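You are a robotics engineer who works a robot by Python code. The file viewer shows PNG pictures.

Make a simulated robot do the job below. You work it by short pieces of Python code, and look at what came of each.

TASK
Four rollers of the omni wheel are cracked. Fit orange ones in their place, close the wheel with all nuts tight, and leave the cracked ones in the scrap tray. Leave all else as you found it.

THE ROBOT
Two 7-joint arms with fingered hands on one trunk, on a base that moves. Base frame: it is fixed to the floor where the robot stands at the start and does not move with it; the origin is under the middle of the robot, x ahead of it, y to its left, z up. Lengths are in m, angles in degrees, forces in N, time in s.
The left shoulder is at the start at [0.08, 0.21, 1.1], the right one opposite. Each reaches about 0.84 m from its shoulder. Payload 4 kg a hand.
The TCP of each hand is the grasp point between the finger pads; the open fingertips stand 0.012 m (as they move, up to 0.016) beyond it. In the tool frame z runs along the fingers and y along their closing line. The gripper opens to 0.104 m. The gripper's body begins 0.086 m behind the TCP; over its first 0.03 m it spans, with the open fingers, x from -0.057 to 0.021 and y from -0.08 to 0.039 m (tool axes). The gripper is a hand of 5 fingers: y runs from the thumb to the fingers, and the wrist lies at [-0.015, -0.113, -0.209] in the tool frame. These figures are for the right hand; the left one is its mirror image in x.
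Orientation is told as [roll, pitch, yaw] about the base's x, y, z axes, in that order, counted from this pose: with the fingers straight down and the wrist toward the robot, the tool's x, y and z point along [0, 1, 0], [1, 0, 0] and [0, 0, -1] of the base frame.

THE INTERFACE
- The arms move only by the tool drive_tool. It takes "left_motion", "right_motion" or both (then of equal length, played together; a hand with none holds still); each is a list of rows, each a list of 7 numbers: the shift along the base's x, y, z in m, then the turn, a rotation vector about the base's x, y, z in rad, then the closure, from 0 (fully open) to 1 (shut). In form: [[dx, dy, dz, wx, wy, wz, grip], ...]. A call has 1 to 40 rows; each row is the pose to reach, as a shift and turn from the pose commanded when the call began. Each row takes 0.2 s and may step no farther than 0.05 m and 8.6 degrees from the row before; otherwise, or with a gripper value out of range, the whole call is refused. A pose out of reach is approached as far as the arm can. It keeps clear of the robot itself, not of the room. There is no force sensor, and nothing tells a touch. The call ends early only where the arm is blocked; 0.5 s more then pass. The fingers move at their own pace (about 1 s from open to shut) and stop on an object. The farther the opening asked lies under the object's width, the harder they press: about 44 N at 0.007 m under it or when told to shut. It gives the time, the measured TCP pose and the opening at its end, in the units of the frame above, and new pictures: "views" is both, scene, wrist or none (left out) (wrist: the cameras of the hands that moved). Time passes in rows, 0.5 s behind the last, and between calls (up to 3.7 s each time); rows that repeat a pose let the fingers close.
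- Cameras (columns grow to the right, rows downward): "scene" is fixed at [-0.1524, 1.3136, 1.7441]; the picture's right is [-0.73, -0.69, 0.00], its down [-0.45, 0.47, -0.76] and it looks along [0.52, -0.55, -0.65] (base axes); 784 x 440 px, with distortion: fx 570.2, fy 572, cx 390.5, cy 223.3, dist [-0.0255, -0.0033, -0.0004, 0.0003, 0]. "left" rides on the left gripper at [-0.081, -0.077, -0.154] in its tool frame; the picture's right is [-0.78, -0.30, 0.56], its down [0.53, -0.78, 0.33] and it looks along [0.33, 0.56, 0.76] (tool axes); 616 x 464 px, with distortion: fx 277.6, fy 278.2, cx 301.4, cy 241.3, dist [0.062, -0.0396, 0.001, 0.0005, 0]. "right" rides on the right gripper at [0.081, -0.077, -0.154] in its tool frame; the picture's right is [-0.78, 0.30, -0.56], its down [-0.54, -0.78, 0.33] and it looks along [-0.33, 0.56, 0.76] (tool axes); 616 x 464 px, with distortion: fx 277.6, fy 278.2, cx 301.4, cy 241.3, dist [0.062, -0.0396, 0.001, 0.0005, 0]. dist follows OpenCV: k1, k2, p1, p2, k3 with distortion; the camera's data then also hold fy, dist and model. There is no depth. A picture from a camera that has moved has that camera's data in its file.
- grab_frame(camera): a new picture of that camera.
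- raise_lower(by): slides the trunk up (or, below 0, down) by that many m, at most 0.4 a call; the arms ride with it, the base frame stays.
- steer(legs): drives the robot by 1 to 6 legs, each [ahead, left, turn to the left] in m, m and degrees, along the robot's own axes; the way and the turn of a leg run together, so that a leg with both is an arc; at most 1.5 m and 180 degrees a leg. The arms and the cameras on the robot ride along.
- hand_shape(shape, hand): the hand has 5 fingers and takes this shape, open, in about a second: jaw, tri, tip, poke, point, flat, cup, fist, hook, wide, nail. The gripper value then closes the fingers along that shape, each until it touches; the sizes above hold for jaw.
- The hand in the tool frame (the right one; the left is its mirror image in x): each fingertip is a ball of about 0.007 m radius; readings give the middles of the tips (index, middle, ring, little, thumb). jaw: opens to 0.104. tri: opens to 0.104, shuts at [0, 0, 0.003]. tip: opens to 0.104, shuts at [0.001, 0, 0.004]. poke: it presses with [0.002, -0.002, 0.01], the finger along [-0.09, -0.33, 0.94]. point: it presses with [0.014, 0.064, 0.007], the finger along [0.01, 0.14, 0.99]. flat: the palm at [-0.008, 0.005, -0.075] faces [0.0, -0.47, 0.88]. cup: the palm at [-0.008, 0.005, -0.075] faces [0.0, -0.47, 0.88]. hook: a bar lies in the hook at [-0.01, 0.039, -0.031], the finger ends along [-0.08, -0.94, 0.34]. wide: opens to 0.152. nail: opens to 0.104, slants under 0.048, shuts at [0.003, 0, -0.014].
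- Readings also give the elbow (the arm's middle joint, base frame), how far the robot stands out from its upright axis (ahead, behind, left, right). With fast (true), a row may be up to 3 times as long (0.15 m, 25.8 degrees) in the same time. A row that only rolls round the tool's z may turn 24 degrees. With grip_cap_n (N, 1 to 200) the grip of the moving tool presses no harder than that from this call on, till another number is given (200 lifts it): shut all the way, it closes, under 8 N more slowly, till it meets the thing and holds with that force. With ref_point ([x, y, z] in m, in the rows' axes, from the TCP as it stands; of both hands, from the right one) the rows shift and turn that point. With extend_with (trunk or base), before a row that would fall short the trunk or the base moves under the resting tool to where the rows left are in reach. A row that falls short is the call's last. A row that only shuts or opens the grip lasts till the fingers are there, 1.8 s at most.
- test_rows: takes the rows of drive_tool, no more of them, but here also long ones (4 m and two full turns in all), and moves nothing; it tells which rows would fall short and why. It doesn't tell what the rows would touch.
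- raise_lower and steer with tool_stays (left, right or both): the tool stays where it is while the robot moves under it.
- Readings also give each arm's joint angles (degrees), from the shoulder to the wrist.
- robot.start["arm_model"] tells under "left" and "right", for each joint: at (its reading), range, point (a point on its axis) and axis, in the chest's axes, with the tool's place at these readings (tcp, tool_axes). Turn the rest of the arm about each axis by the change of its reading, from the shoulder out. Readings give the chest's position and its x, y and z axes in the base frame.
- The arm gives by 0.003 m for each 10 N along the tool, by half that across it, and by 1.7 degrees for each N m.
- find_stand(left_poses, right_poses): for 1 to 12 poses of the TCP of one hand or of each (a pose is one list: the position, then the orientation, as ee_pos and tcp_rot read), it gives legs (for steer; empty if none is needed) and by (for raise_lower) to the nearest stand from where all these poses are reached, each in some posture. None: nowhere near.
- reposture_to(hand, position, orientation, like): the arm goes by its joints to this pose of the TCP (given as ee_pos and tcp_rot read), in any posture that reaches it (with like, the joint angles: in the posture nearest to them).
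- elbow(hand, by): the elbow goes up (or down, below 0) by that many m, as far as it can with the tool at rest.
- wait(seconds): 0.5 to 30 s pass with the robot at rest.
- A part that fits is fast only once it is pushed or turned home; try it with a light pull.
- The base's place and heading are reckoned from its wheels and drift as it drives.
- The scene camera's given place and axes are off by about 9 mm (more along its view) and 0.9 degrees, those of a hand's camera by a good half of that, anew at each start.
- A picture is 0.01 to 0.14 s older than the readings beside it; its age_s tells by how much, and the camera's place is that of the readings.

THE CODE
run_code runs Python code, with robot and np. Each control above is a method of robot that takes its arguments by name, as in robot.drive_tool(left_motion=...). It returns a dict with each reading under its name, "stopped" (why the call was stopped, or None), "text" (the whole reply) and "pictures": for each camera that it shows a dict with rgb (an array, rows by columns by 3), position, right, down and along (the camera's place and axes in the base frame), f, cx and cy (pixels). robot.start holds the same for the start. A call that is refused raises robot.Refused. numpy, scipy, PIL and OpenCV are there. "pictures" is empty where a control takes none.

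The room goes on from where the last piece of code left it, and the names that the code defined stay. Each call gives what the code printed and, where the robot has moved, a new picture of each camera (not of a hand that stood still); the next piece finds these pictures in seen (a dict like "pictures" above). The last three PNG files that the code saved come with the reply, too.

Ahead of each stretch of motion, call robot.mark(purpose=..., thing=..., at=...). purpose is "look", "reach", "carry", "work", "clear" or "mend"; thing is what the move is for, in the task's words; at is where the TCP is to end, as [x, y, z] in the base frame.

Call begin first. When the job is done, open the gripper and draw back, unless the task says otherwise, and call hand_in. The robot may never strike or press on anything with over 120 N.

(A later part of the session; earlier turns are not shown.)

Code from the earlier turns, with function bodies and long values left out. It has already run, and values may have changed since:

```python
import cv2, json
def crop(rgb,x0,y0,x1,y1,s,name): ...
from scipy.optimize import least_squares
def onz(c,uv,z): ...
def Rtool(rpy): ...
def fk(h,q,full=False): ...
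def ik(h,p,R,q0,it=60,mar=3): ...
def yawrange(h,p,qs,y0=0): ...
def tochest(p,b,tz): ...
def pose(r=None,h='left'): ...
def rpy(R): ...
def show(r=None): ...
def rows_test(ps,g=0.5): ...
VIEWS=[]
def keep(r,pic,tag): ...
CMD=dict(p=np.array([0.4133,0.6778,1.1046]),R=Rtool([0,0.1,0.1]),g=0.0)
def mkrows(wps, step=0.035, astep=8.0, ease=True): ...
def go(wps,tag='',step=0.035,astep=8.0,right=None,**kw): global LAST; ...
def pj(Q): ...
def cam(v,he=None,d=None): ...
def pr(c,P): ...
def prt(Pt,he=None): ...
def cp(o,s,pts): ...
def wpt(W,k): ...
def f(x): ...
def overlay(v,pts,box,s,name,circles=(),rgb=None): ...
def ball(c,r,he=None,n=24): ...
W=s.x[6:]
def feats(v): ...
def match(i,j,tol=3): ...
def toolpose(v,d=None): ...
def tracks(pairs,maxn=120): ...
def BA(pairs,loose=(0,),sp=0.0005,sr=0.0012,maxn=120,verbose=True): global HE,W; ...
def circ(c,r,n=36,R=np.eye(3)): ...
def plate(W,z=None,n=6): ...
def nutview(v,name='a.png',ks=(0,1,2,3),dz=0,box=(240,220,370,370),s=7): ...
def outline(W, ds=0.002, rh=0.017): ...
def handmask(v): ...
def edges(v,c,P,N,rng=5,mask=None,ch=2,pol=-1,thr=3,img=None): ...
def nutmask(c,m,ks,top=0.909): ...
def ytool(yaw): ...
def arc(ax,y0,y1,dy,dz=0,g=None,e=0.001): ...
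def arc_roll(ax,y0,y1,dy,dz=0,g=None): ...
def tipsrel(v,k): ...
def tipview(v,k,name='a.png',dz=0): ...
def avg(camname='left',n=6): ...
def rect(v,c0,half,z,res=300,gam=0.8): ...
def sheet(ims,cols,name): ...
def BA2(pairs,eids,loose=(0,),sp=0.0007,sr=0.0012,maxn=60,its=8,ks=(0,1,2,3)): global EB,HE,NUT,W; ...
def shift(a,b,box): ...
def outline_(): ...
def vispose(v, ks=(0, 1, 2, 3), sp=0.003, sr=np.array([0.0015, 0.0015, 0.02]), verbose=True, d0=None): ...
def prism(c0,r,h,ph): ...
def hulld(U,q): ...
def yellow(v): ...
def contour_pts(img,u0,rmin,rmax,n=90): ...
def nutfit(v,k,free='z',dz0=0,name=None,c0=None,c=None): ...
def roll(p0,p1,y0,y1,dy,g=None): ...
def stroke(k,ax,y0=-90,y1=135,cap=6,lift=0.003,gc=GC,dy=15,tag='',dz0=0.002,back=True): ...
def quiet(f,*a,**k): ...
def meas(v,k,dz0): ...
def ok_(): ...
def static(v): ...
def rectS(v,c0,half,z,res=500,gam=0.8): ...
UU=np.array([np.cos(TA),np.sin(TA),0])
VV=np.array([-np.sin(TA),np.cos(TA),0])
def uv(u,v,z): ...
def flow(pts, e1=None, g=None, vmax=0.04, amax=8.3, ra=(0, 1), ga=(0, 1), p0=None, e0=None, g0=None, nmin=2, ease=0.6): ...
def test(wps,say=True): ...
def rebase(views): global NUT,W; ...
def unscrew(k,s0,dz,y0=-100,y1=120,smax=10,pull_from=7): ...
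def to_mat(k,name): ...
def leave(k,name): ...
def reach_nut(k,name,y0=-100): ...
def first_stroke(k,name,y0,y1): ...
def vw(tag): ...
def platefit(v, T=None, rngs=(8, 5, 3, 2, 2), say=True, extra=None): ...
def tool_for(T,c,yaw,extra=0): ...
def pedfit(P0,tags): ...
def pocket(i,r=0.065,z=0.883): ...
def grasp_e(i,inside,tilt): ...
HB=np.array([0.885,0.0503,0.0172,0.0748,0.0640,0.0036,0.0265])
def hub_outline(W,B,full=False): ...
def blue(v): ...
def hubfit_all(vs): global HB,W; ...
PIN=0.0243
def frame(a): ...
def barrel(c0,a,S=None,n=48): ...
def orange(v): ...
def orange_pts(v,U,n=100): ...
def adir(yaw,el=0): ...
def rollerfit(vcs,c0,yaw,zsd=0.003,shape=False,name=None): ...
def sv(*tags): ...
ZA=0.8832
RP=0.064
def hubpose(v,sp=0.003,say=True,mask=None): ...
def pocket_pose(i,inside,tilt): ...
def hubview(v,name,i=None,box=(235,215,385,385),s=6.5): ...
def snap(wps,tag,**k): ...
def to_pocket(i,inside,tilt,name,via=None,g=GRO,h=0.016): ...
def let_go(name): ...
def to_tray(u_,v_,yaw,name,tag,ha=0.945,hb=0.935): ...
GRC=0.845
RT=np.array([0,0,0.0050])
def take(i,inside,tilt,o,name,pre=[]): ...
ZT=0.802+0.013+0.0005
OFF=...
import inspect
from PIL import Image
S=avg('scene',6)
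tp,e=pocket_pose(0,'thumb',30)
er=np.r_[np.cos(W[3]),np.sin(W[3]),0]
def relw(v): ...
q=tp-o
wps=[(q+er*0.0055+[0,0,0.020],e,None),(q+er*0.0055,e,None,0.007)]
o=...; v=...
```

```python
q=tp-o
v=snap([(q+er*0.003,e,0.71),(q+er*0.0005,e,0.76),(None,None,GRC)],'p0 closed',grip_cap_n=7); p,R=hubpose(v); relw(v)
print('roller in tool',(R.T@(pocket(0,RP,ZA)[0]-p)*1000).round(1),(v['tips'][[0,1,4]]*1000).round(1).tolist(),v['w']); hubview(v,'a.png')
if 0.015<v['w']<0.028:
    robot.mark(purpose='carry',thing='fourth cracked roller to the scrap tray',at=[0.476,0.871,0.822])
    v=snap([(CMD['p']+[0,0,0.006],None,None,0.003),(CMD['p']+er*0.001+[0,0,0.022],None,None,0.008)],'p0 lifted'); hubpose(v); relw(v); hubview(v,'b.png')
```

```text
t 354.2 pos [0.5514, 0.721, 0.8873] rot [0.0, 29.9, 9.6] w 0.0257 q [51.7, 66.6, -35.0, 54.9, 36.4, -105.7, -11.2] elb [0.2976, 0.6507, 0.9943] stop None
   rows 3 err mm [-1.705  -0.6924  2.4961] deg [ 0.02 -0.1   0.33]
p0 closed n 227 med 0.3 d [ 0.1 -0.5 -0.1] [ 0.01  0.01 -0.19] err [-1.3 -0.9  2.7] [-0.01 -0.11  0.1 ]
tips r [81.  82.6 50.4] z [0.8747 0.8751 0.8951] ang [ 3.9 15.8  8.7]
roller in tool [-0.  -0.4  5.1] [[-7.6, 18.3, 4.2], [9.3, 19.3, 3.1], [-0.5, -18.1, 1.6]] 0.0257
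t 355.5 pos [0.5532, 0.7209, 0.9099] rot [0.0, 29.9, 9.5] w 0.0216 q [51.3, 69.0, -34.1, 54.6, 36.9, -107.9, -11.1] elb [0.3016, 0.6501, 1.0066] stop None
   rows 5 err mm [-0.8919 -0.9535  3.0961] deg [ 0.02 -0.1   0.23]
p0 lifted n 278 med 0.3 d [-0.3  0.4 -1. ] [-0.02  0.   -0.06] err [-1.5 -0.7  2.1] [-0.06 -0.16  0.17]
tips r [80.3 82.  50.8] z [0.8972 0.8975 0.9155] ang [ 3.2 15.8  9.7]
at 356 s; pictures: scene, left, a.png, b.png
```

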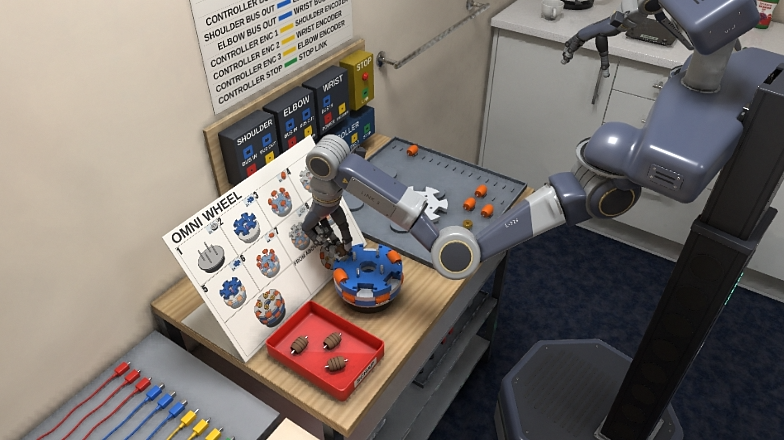

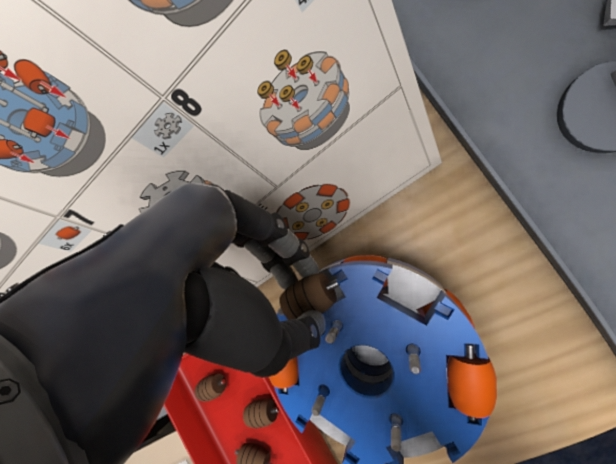

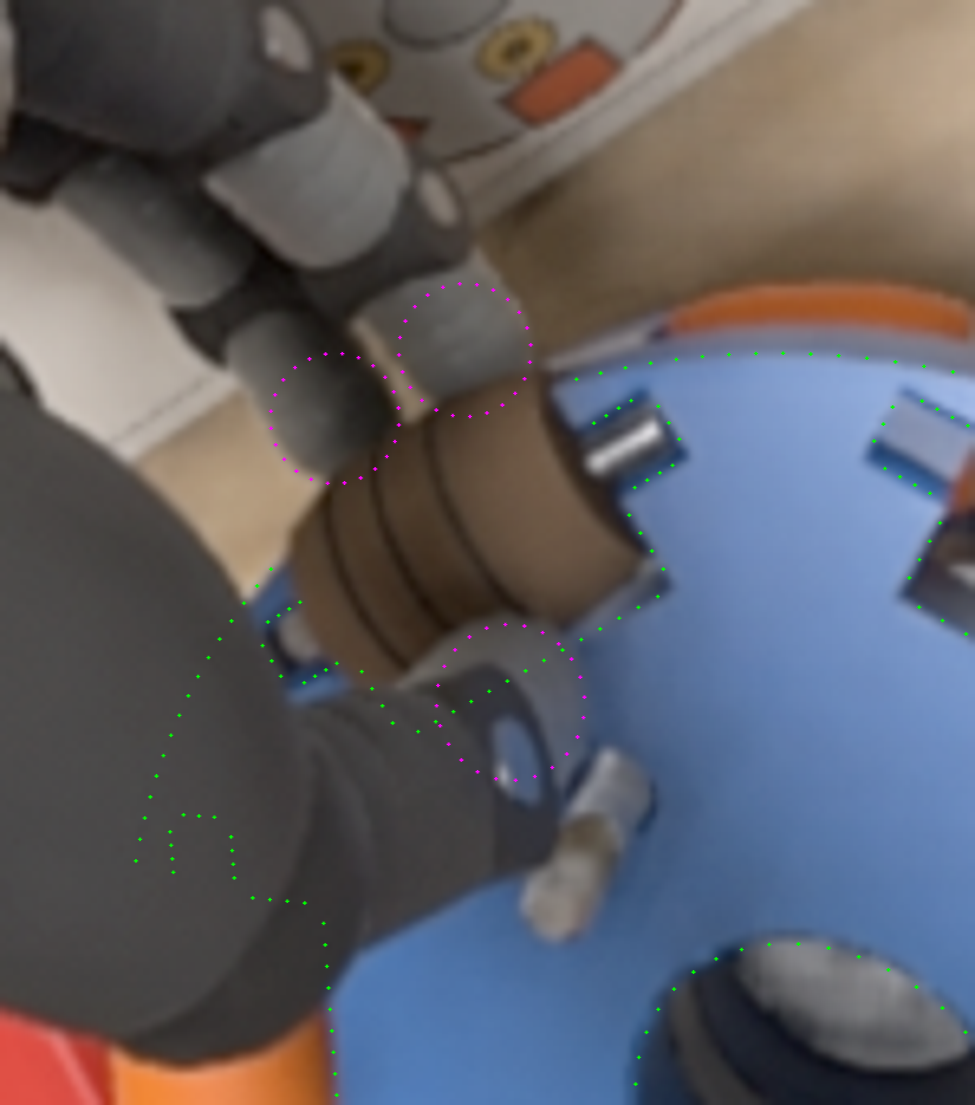

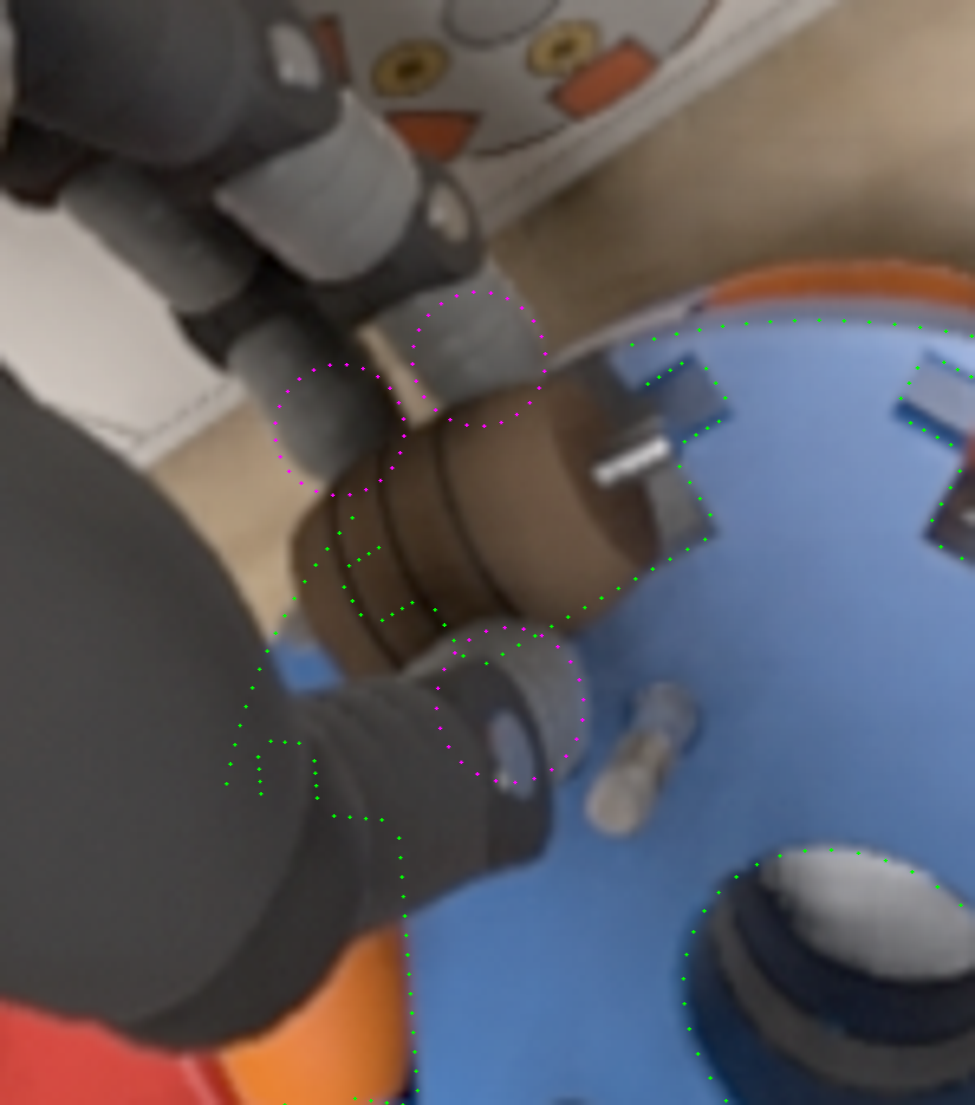

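```python
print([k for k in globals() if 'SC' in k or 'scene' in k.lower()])
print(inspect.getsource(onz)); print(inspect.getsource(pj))
S=avg('scene',6); crop(S,250,280,400,420,6,'a.png')
S0=robot.start['pictures']['scene']['rgb']; crop(S0,250,280,400,420,6,'b.png')
def rectUV(v,u0,u1,v0,v1,z,res=4000,c=None):
    c=cam(v) if c is None else c
    us=np.arange(u1,u0,-1/res); vs=np.arange(v1,v0,-1/res); U,V=np.meshgrid(us,vs,indexing='ij')
    P=U.ravel()[:,None]*UU+V.ravel()[:,None]*VV+[0,0,z]; u=pr(c,P).astype(np.float32)
    im=cv2.remap(np.asarray(v['rgb'],np.float32),u[:,0].reshape(U.shape),u[:,1].reshape(U.shape),cv2.INTER_CUBIC); im=np.clip(im,0,255).astype(np.uint8).copy()
    for a in np.arange(np.ceil(u0*50)/50,u1,0.02): y=int((u1-a)*res); cv2.line(im,(0,y),(im.shape[1],y),(0,255,0),1); cv2.putText(im,'%.2f'%a,(2,y-2),0,0.45,(255,255,0),1)
    for a in np.arange(np.ceil(v0*50)/50,v1,0.02): x=int((v1-a)*res); cv2.line(im,(x,0),(x,im.shape[0]),(0,255,0),1); cv2.putText(im,'%.2f'%a,(x+2,12),0,0.45,(255,255,0),1)
    return im
Image.fromarray(np.hstack([rectUV(vw('p0 over'),0.46,0.70,0.70,0.89,0.815),rectUV(vw('p3 tray'),0.46,0.70,0.70,0.89,0.84)])).save('c.png')
```

```text
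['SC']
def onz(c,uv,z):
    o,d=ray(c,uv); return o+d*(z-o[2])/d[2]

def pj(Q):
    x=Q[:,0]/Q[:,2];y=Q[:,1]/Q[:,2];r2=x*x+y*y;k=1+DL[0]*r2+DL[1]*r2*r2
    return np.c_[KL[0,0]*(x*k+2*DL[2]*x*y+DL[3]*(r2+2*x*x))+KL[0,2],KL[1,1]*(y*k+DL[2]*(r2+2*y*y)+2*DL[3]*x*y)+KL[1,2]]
at 356 s; pictures: a.png, b.png, c.png
```

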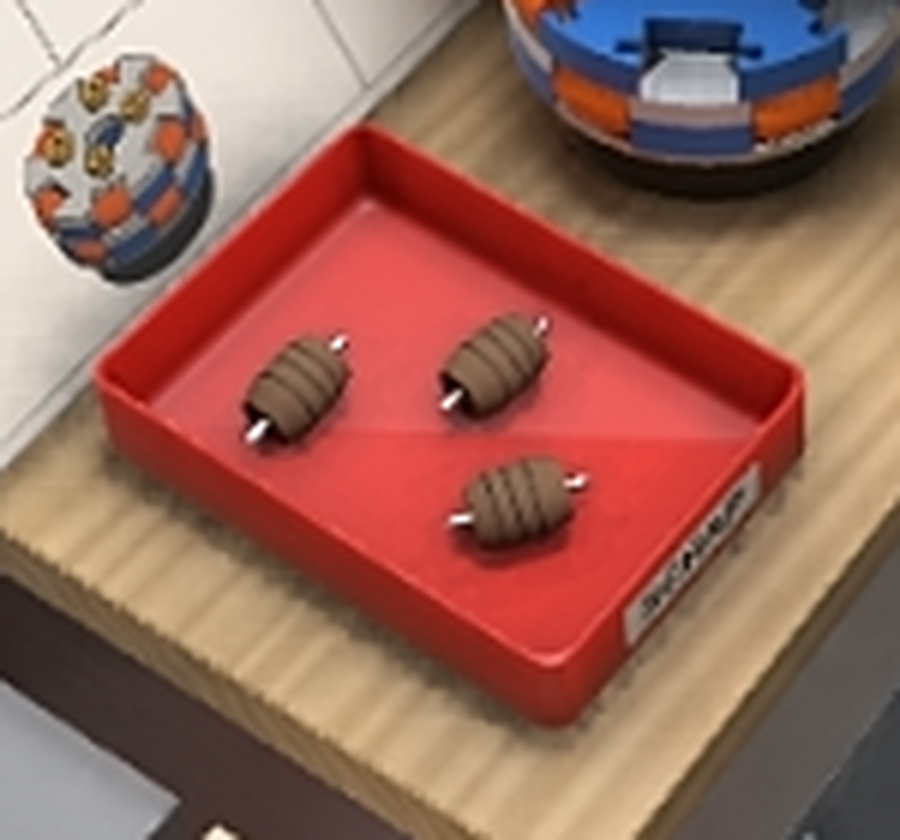

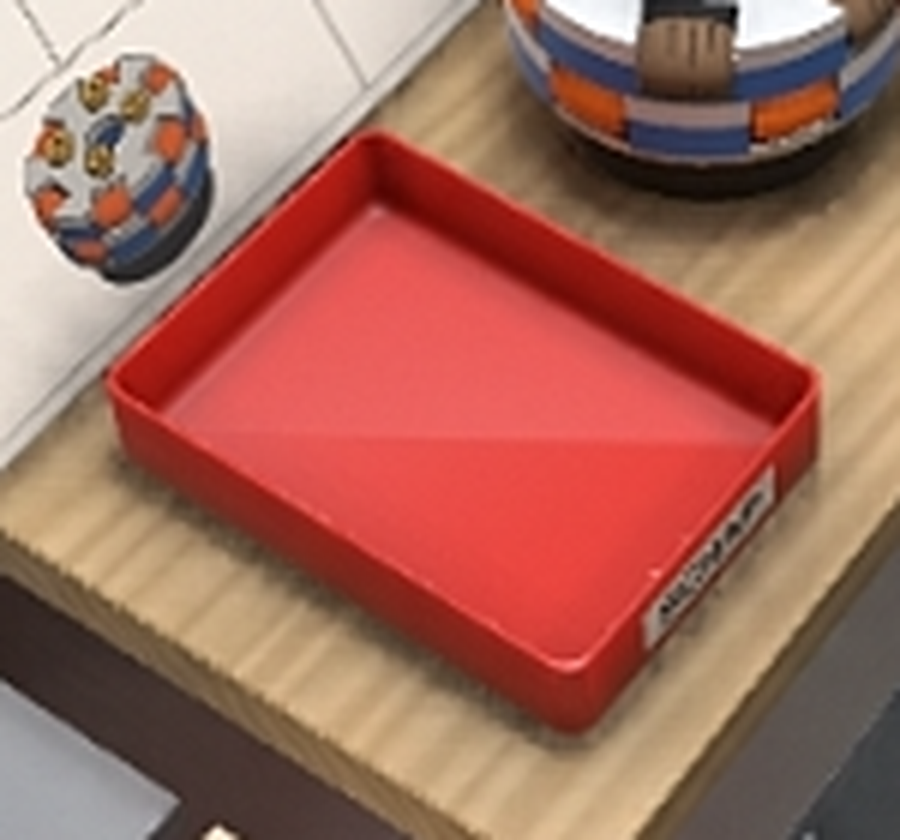

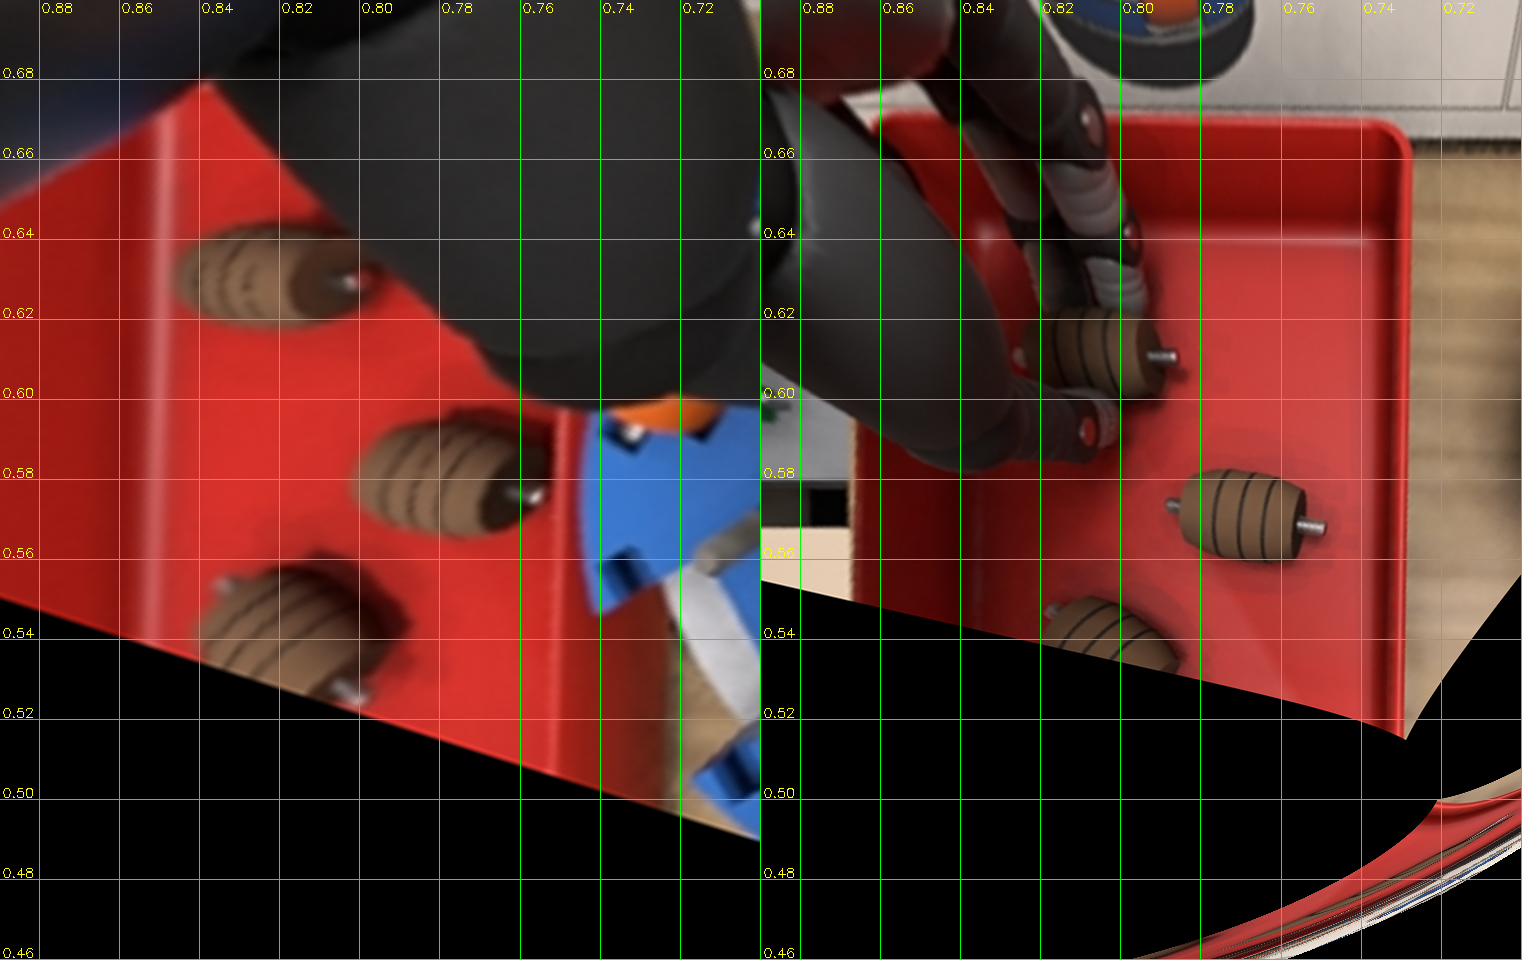

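```python
e=[0,-10,10]
q=uv(0.622,0.767,ZT)-Rtool(e)@RT-np.array([-0.001,0,0.002]); p=CMD['p']
robot.mark(purpose='carry',thing='fourth cracked roller to the scrap tray',at=[float(x) for x in q])
a=p*0.8+q*0.2;a[2]=0.94;b=p*0.2+q*0.8;b[2]=0.925
wps=flow([a,b,q+[0,0,0.045],q+[0,0,0.008]],e,ra=(0,0.8),vmax=0.03)+[(q,None,None,0.004)]
for w in wps: 
    print((w[0]@UU).round(3),(w[0]@VV).round(3),w[0][2].round(3), None if w[1] is None else rpy(w[1]).round(0))
if test(wps):
    v=snap(wps,'p0 tray'); crop(v['rgb'],200,180,420,400,3.5,'b.png')
```

```text
0.67 0.619 0.916 [ 0. 26.  9.]
0.667 0.627 0.928 [-0. 23.  9.]
0.664 0.638 0.938 [ 0. 19.  9.]
0.659 0.652 0.94 [ 0. 16. 10.]
0.652 0.675 0.938 [-0. 12. 10.]
0.643 0.701 0.934 [ 0.  9. 10.]
0.635 0.725 0.929 [ 0.  5. 10.]
0.63 0.742 0.921 [-0.  1. 10.]
0.626 0.755 0.903 [ 0. -2. 10.]
0.623 0.764 0.88 [-0. -6. 10.]
0.622 0.767 0.861 [ 0. -9. 10.]
0.622 0.767 0.846 [ -0. -10.  10.]
0.622 0.767 0.835 [ -0. -10.  10.]
0.622 0.767 0.826 [ -0. -10.  10.]
0.622 0.767 0.818 None
16 rows: every row is in reach
t 359.1 pos [0.4795, 0.8621, 0.8224] rot [0.0, -10.1, 10.2] w 0.0217 q [77.2, 43.0, -20.3, 67.4, 48.6, -74.9, -46.5] elb [0.1756, 0.6193, 0.8977] stop None
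   rows 16 err mm [-0.0072 -1.1059  3.976 ] deg [ 0.02 -0.1   0.2 ]
at 359 s; pictures: scene, left, b.png
```

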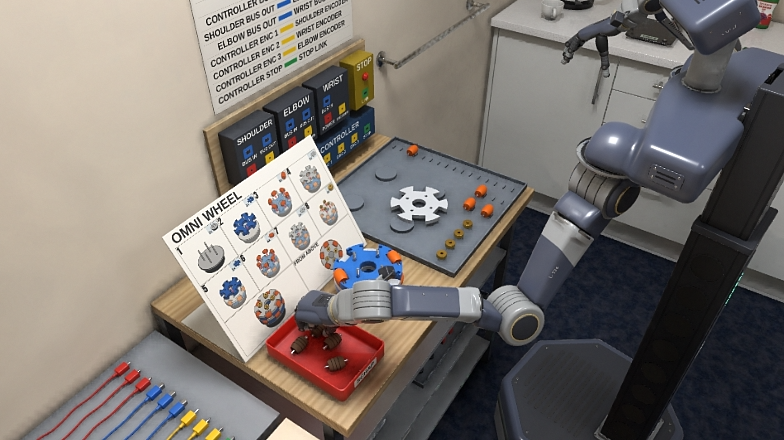

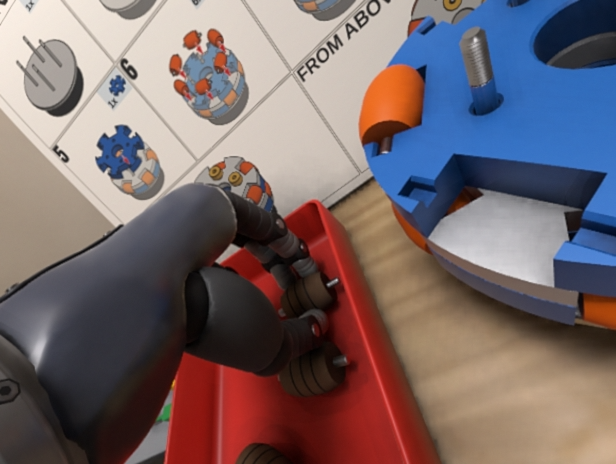

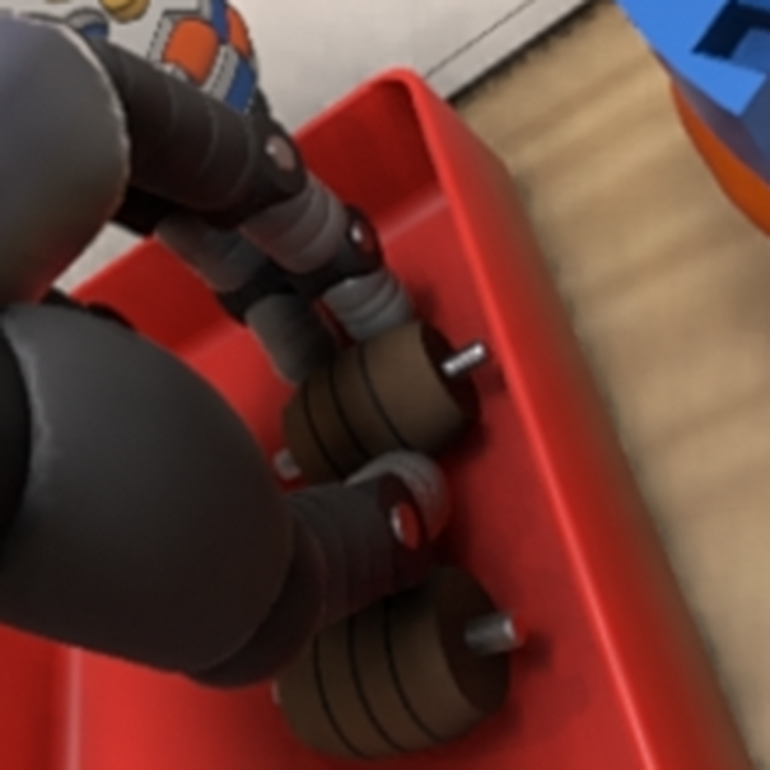

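```python
ORG={3:np.array([0.5066,0.315,0.818]),4:np.array([0.4538,0.306,0.818]),2:np.array([0.5154,0.249,0.818]),1:np.array([0.7886,0.225,0.818])}
robot.mark(purpose='clear',thing='fourth cracked roller',at=[float(x) for x in CMD['p']+[0,0,0.015]])
v=go([(None,None,0.69),(CMD['p']+[0,0,0.015],None,None)],'let go')
e=[0,0,10]; tp=ORG[3]-Rtool(e)@RT; p=CMD['p']
robot.mark(purpose='reach',thing='first orange roller',at=[float(x) for x in tp])
a=p*0.97+tp*0.03;a[2]=0.90;b=p*0.82+tp*0.18;b[2]=0.955;c=p*0.35+tp*0.65;c[2]=0.94
wps=flow([a,b,c,tp-OFF+[0,0,0.05],tp-OFF+[0,0,0.028]],e,g=0.64,ra=(0.1,0.7),ga=(0.2,0.4),vmax=0.045)
print([w[0].round(3).tolist() for w in wps])
if test(wps+[(tp-OFF,None,None)]):
    v=snap(wps,'r3 over'); x=rollerfit([(v,cam(v))],ORG[3],np.radians(100),zsd=0.001,name='a.png'); print(toolpose(v)[0]-CMD['p'])
```

```text
t 360.6 pos [0.4787, 0.8633, 0.8354] rot [-0.1, -10.0, 10.2] w 0.0313 q [77.2, 44.0, -20.1, 68.6, 48.4, -76.7, -44.9] elb [0.1748, 0.6249, 0.9018] stop None
   rows 2 err mm [-0.8072  0.0941  1.976 ] deg [-0.1  -0.02  0.18]
[[0.48, 0.863, 0.846], [0.48, 0.86, 0.862], [0.48, 0.855, 0.879], [0.48, 0.848, 0.897], [0.481, 0.836, 0.915], [0.482, 0.815, 0.935], [0.483, 0.786, 0.951], [0.485, 0.756, 0.955], [0.486, 0.722, 0.954], [0.488, 0.683, 0.953], [0.49, 0.64, 0.951], [0.493, 0.597, 0.948], [0.495, 0.555, 0.945], [0.497, 0.515, 0.941], [0.499, 0.476, 0.936], [0.501, 0.432, 0.927], [0.504, 0.391, 0.916], [0.506, 0.357, 0.904], [0.507, 0.332, 0.892], [0.508, 0.319, 0.88], [0.508, 0.315, 0.87], [0.508, 0.315, 0.858], [0.508, 0.315, 0.848]]
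24 rows: every row is in reach
t 366.2 pos [0.5068, 0.3152, 0.8513] rot [-0.2, -0.2, 10.3] w 0.0352 q [24.5, 31.9, -61.8, 115.5, 0.2, -105.7, 50.3] elb [0.2677, 0.5094, 0.8718] stop None
   rows 23 err mm [-1.2 -0.1  2.9] deg [-0.16 -0.23  0.3 ]
roller [0.5066 0.3164 0.8182] yaw 99.2 [0.013  0.0104 0.016 ] med 0.23
[-0.001  -0.0002  0.0035]
at 366 s; pictures: scene, left, a.png
```

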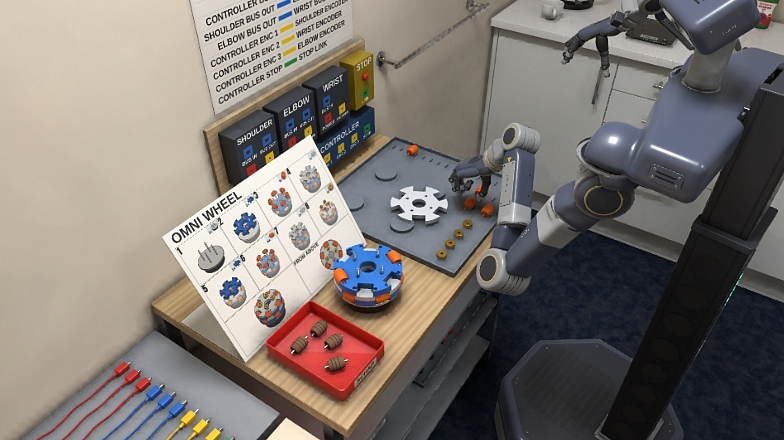

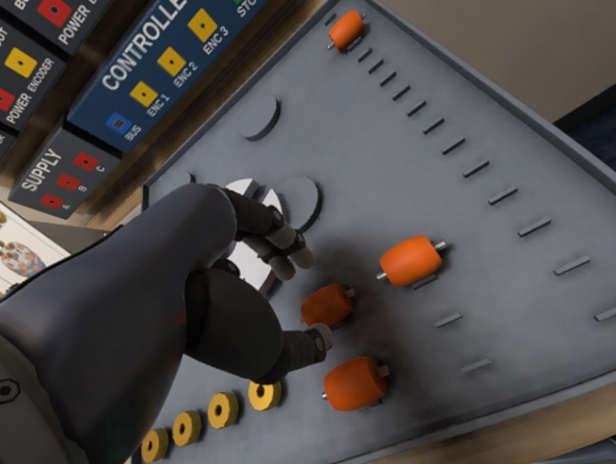

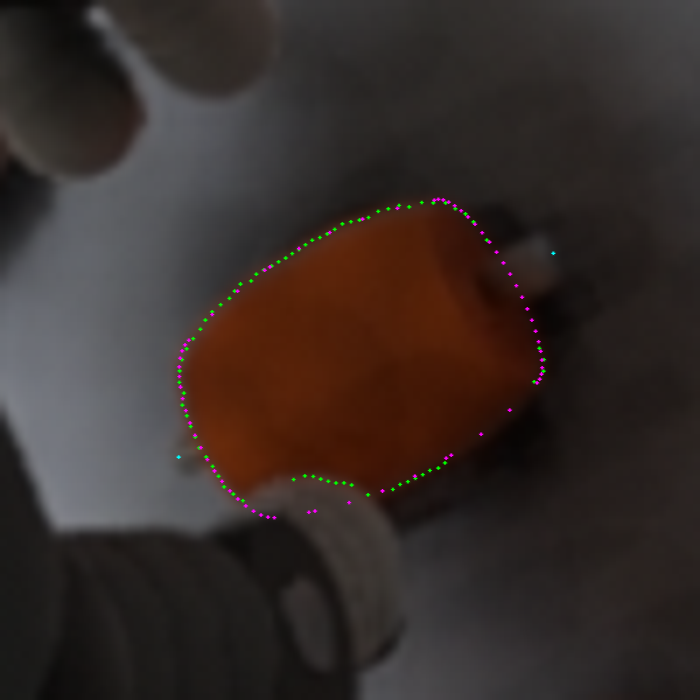

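```python
def inhand(v,c0=None,name=None,x0=None):
    # roller pose in the tool frame: centre, skew about tool z, skew about tool y
    c0=RT if c0 is None else c0
    x=np.r_[c0,0,0] if x0 is None else x0.copy()
    tb=[ball(v['tips'][j],0.0085) for j in(0,1,4)]
    for it in range(3):
        U=prt(barrel(x[:3],adir(x[3],x[4])));Q=orange_pts(v,U,140)
        keep_=np.array([cv2.pointPolygonTest(tb[2].astype(np.float32),(float(a),float(b)),True)<-1.5 for a,b in Q]);Q=Q[keep_]
        def f(y): return np.r_[hulld(prt(barrel(y[:3],adir(y[3],y[4]))),Q)/0.4,(y[:3]-c0)/[0.003,0.001,0.001],y[3:]/0.1]
        s=least_squares(f,x,loss='cauchy' if it else 'soft_l1',x_scale=[1e-3]*3+[.05]*2,diff_step=None);x=s.x
    print(v['tag'],'in tool',(x[:3]*1000).round(1),'skew',np.degrees(x[3:]).round(1),'med',(np.median(abs(s.fun))*.4).round(2),len(Q))
    if name:
        U=prt(barrel(x[:3],adir(x[3],x[4])));u0=U.mean(0);overlay(v,[Q,U[cv2.convexHull(U.astype(np.float32),returnPoints=False).ravel()],prt([x[:3]+k*PIN*adir(x[3],x[4]) for k in(-1,1)])],(int(u0[0]-50),int(u0[1]-50),int(u0[0]+50),int(u0[1]+50)),8,name,rgb=np.clip((v['rgb']/255.)**0.7*255,0,255))
    return x
def pick_roller(x,v,name,tag,pitch=0,oz=0.003):
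    e=[0,pitch,np.degrees(x[3])-90]; o_=toolpose(v)[0]-CMD['p']; o_[2]=0.5*(o_[2]+oz)
    q=x[:3]-Rtool(e)@RT-o_
    v=snap([(q+[0,0,0.008],e,None,0.012),(q,None,None),(None,None,GRC)],tag+' closed',grip_cap_n=7); inhand(v,name='a.png'); print(v['w'],(v['tips'][[0,1,4]]*1000).round(1).tolist())
    if not 0.015<v['w']<0.028: return
    robot.mark(purpose='carry',thing=name+' to its pocket',at=[float(x) for x in CMD['p']+[0,0,0.025]])
    v=snap([(CMD['p']+[0,0,0.006],None,None),(CMD['p']+[0,0,0.025],None,None,0.01)],tag+' lifted'); print(v['w'],(v['tips'][[0,1,4]]*1000).round(1).tolist()); return inhand(v,name='b.png')
xr=pick_roller(x,v,'first orange roller','r3')
```

```text
t 368.5 pos [0.5068, 0.3157, 0.8228] rot [-0.1, -0.1, 9.4] w 0.0213 q [28.6, 26.5, -65.4, 114.0, -3.3, -99.6, 48.1] elb [0.2403, 0.5064, 0.8557] stop None
   rows 4 err mm [-0.7541 -0.8327  2.8382] deg [-0.08 -0.11  0.19]
r3 closed in tool [0.  0.1 3.8] skew [1.1 3.7] med 0.15 47
0.0213 [[-8.2, 17.1, 3.7], [8.2, 16.8, 3.7], [-0.4, -19.0, 2.6]]
t 369.6 pos [0.5058, 0.3162, 0.8476] rot [-0.1, -0.1, 9.4] w 0.0218 q [25.2, 30.8, -61.6, 115.8, -0.1, -104.8, 48.6] elb [0.2641, 0.5108, 0.8658] stop None
   rows 3 err mm [-1.7541 -0.3327  2.6382] deg [-0.08 -0.11  0.19]
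0.0218 [[-8.2, 17.1, 3.7], [8.2, 16.8, 3.7], [-0.4, -19.0, 2.6]]
r3 lifted in tool [0.3 0.3 4.6] skew [-0.8 -0.2] med 0.17 71
at 370 s; pictures: scene, left, a.png, b.png
```

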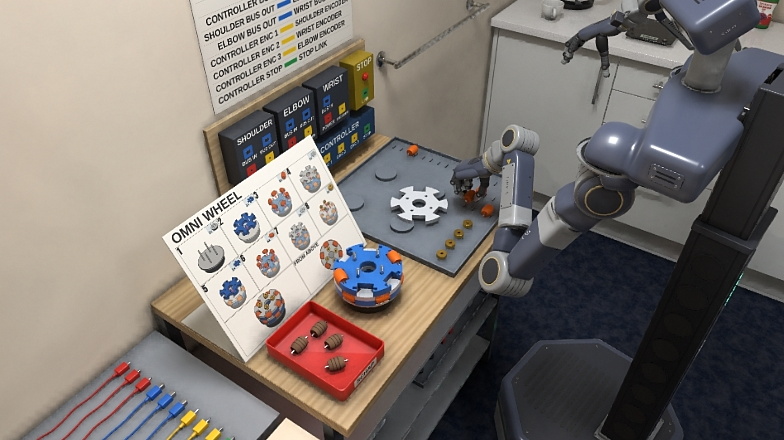

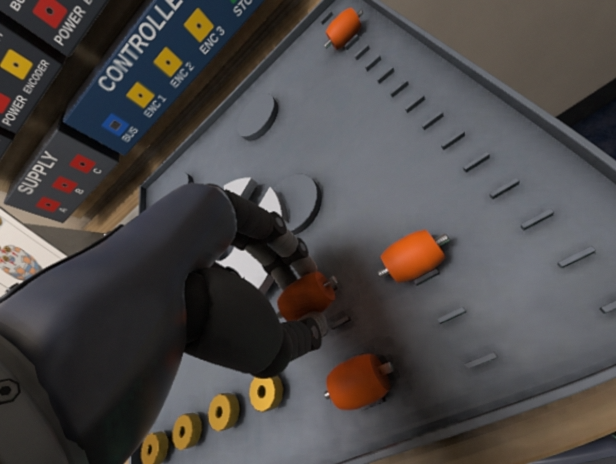

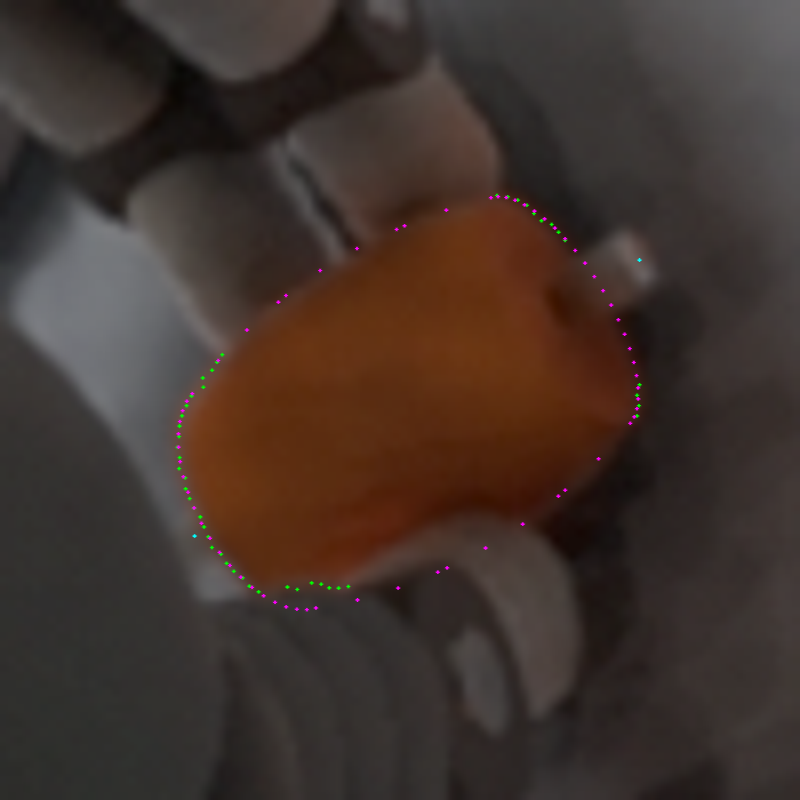

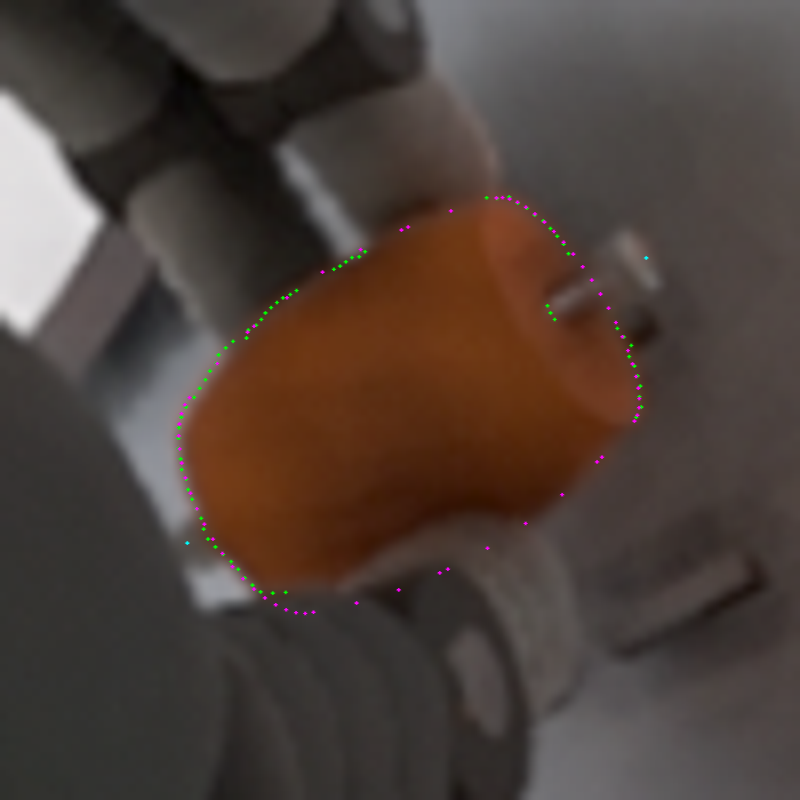

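```python
def carry_to_pocket(i,inside,tilt,name,h=0.018):
    tp,e=pocket_pose(i,inside,tilt); p=CMD['p']
    robot.mark(purpose='carry',thing=name+' into its pocket',at=[float(x) for x in tp])
    a=p*0.85+tp*0.15;a[2]=0.905;b=p*0.25+tp*0.75;b[2]=0.95
    wps=flow([a,b,tp-OFF+[0,0,0.048],tp-OFF+[0,0,h]],e,ra=(0.05,0.85),vmax=0.036)
    if test(wps+[(tp-OFF,None,None)]):
        v=snap(wps,'n%d over'%i); p,R=hubpose(v); hubview(v,'a.png'); x=inhand(v,name='b.png'); print(v['w']); return v,x
v,xr=carry_to_pocket(5,'thumb',29,'first orange roller')
```

```text
20 rows: every row is in reach
t 374.4 pos [0.5283, 0.6589, 0.9041] rot [-0.2, 29.1, -50.7] w 0.0208 q [63.0, 76.4, -67.0, 71.2, 75.1, -101.0, -46.8] elb [0.253, 0.6967, 1.0511] stop None
   rows 19 err mm [-0.9599  0.0596  1.1269] deg [-0.03  0.2   0.13]
n5 over n 273 med 0.26 d [-1.   0.4 -0.2] [-0.02 -0.   -0.03] err [-1.6  0.6  1.9] [-0.09  0.14  0.07]
n5 over in tool [-0.1 -0.3  4.4] skew [1.4 3.3] med 0.22 96
0.0208
at 374 s; pictures: scene, left, a.png, b.png
```

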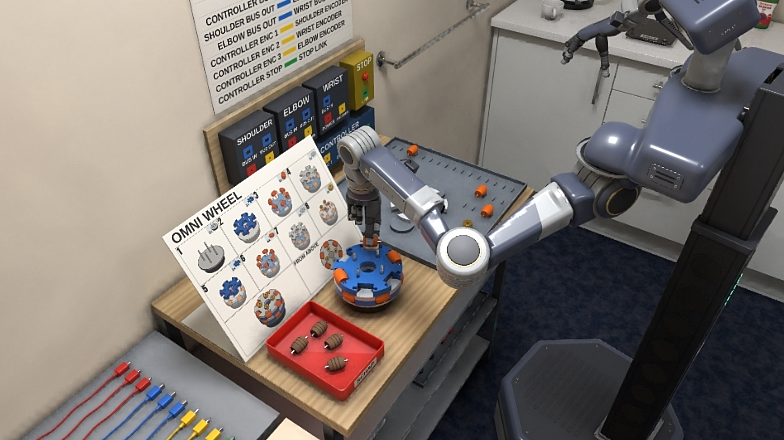

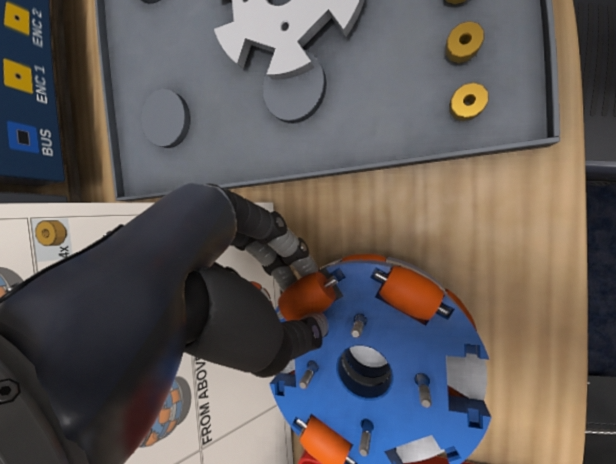

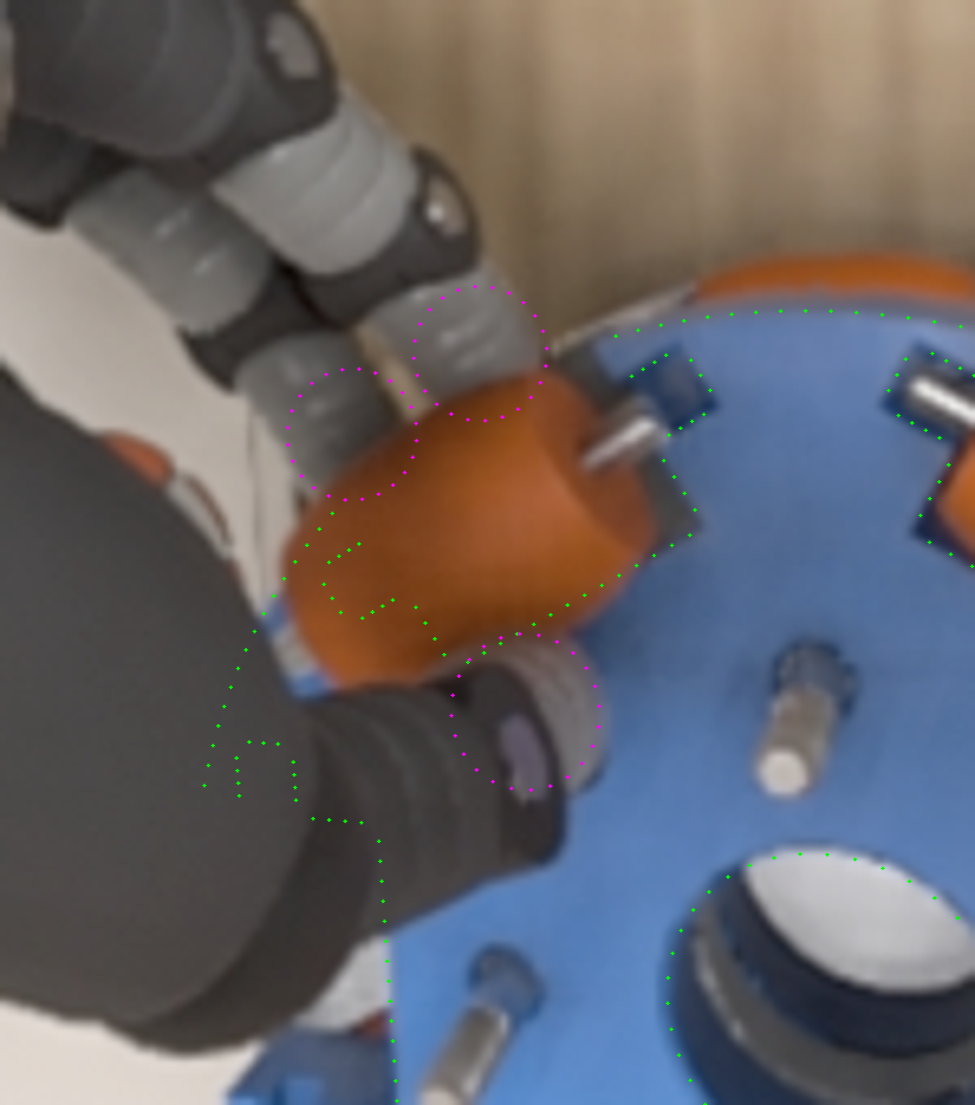

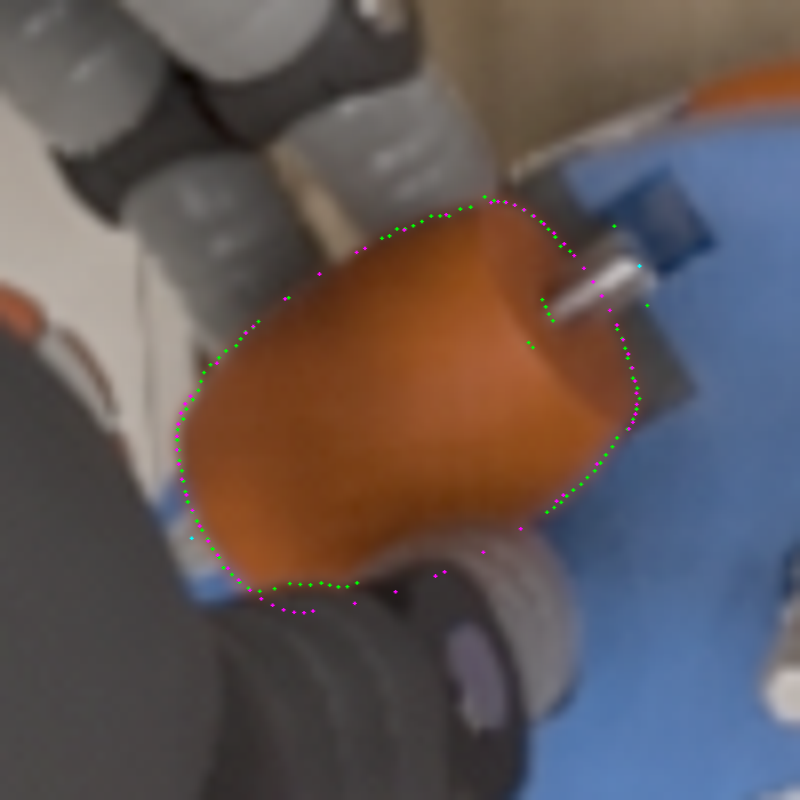

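```python
def rel_pocket(v,i,x):
    p,R=toolpose(v); c=p+R@x[:3]; a=R@adir(x[3],x[4]); c0,ang=pocket(i,RP,ZA); er=adir(np.radians(ang)); et=np.array([-er[1],er[0],0]); a*=np.sign(a@et)
    print('rel pocket radial %.1f axial %.1f up %.1f  skew %.1f lean %.1f'%((c-c0)@er*1e3,(c-c0)@et*1e3,(c-c0)[2]*1e3,np.degrees(a@er),np.degrees(a[2]))); return c-c0
xr=np.r_[0,-0.0001,0.0046,0.005,0.015]
d=rel_pocket(v,5,xr)
q=CMD['p']-d+adir(np.radians(pocket(5)[1]))*0.0003
v=snap([(q+[0,0,0.013],None,None),(q+[0,0,0.005],None,None,0.004)],'n5 near'); hubpose(v); hubview(v,'a.png'); x2=inhand(v,name='b.png'); d=rel_pocket(v,5,xr); rel_pocket(v,5,x2)
```

```text
rel pocket radial -0.7 axial 0.4 up 17.7  skew -0.2 lean -1.1
t 375.4 pos [0.5282, 0.6588, 0.8927] rot [-0.2, 29.1, -50.7] w 0.0208 q [63.1, 74.8, -67.7, 71.5, 74.0, -99.9, -46.9] elb [0.2531, 0.6982, 1.0447] stop None
   rows 3 err mm [-1.3861  1.0306  2.4483] deg [-0.03  0.2   0.13]
n5 near n 236 med 0.26 d [ 0.1 -1.3 -0.2] [-0.02 -0.01 -0.06] err [-1.3 -0.6  2.1] [-0.06  0.14  0.09]
n5 near in tool [-0.  -0.6  4.1] skew [-6.  -7.8] med 0.32 87
rel pocket radial 1.4 axial -0.6 up 5.2  skew -0.3 lean -1.0
rel pocket radial 1.2 axial -0.6 up 5.9  skew -1.5 lean 9.6
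at 375 s; pictures: scene, left, a.png, b.png
```

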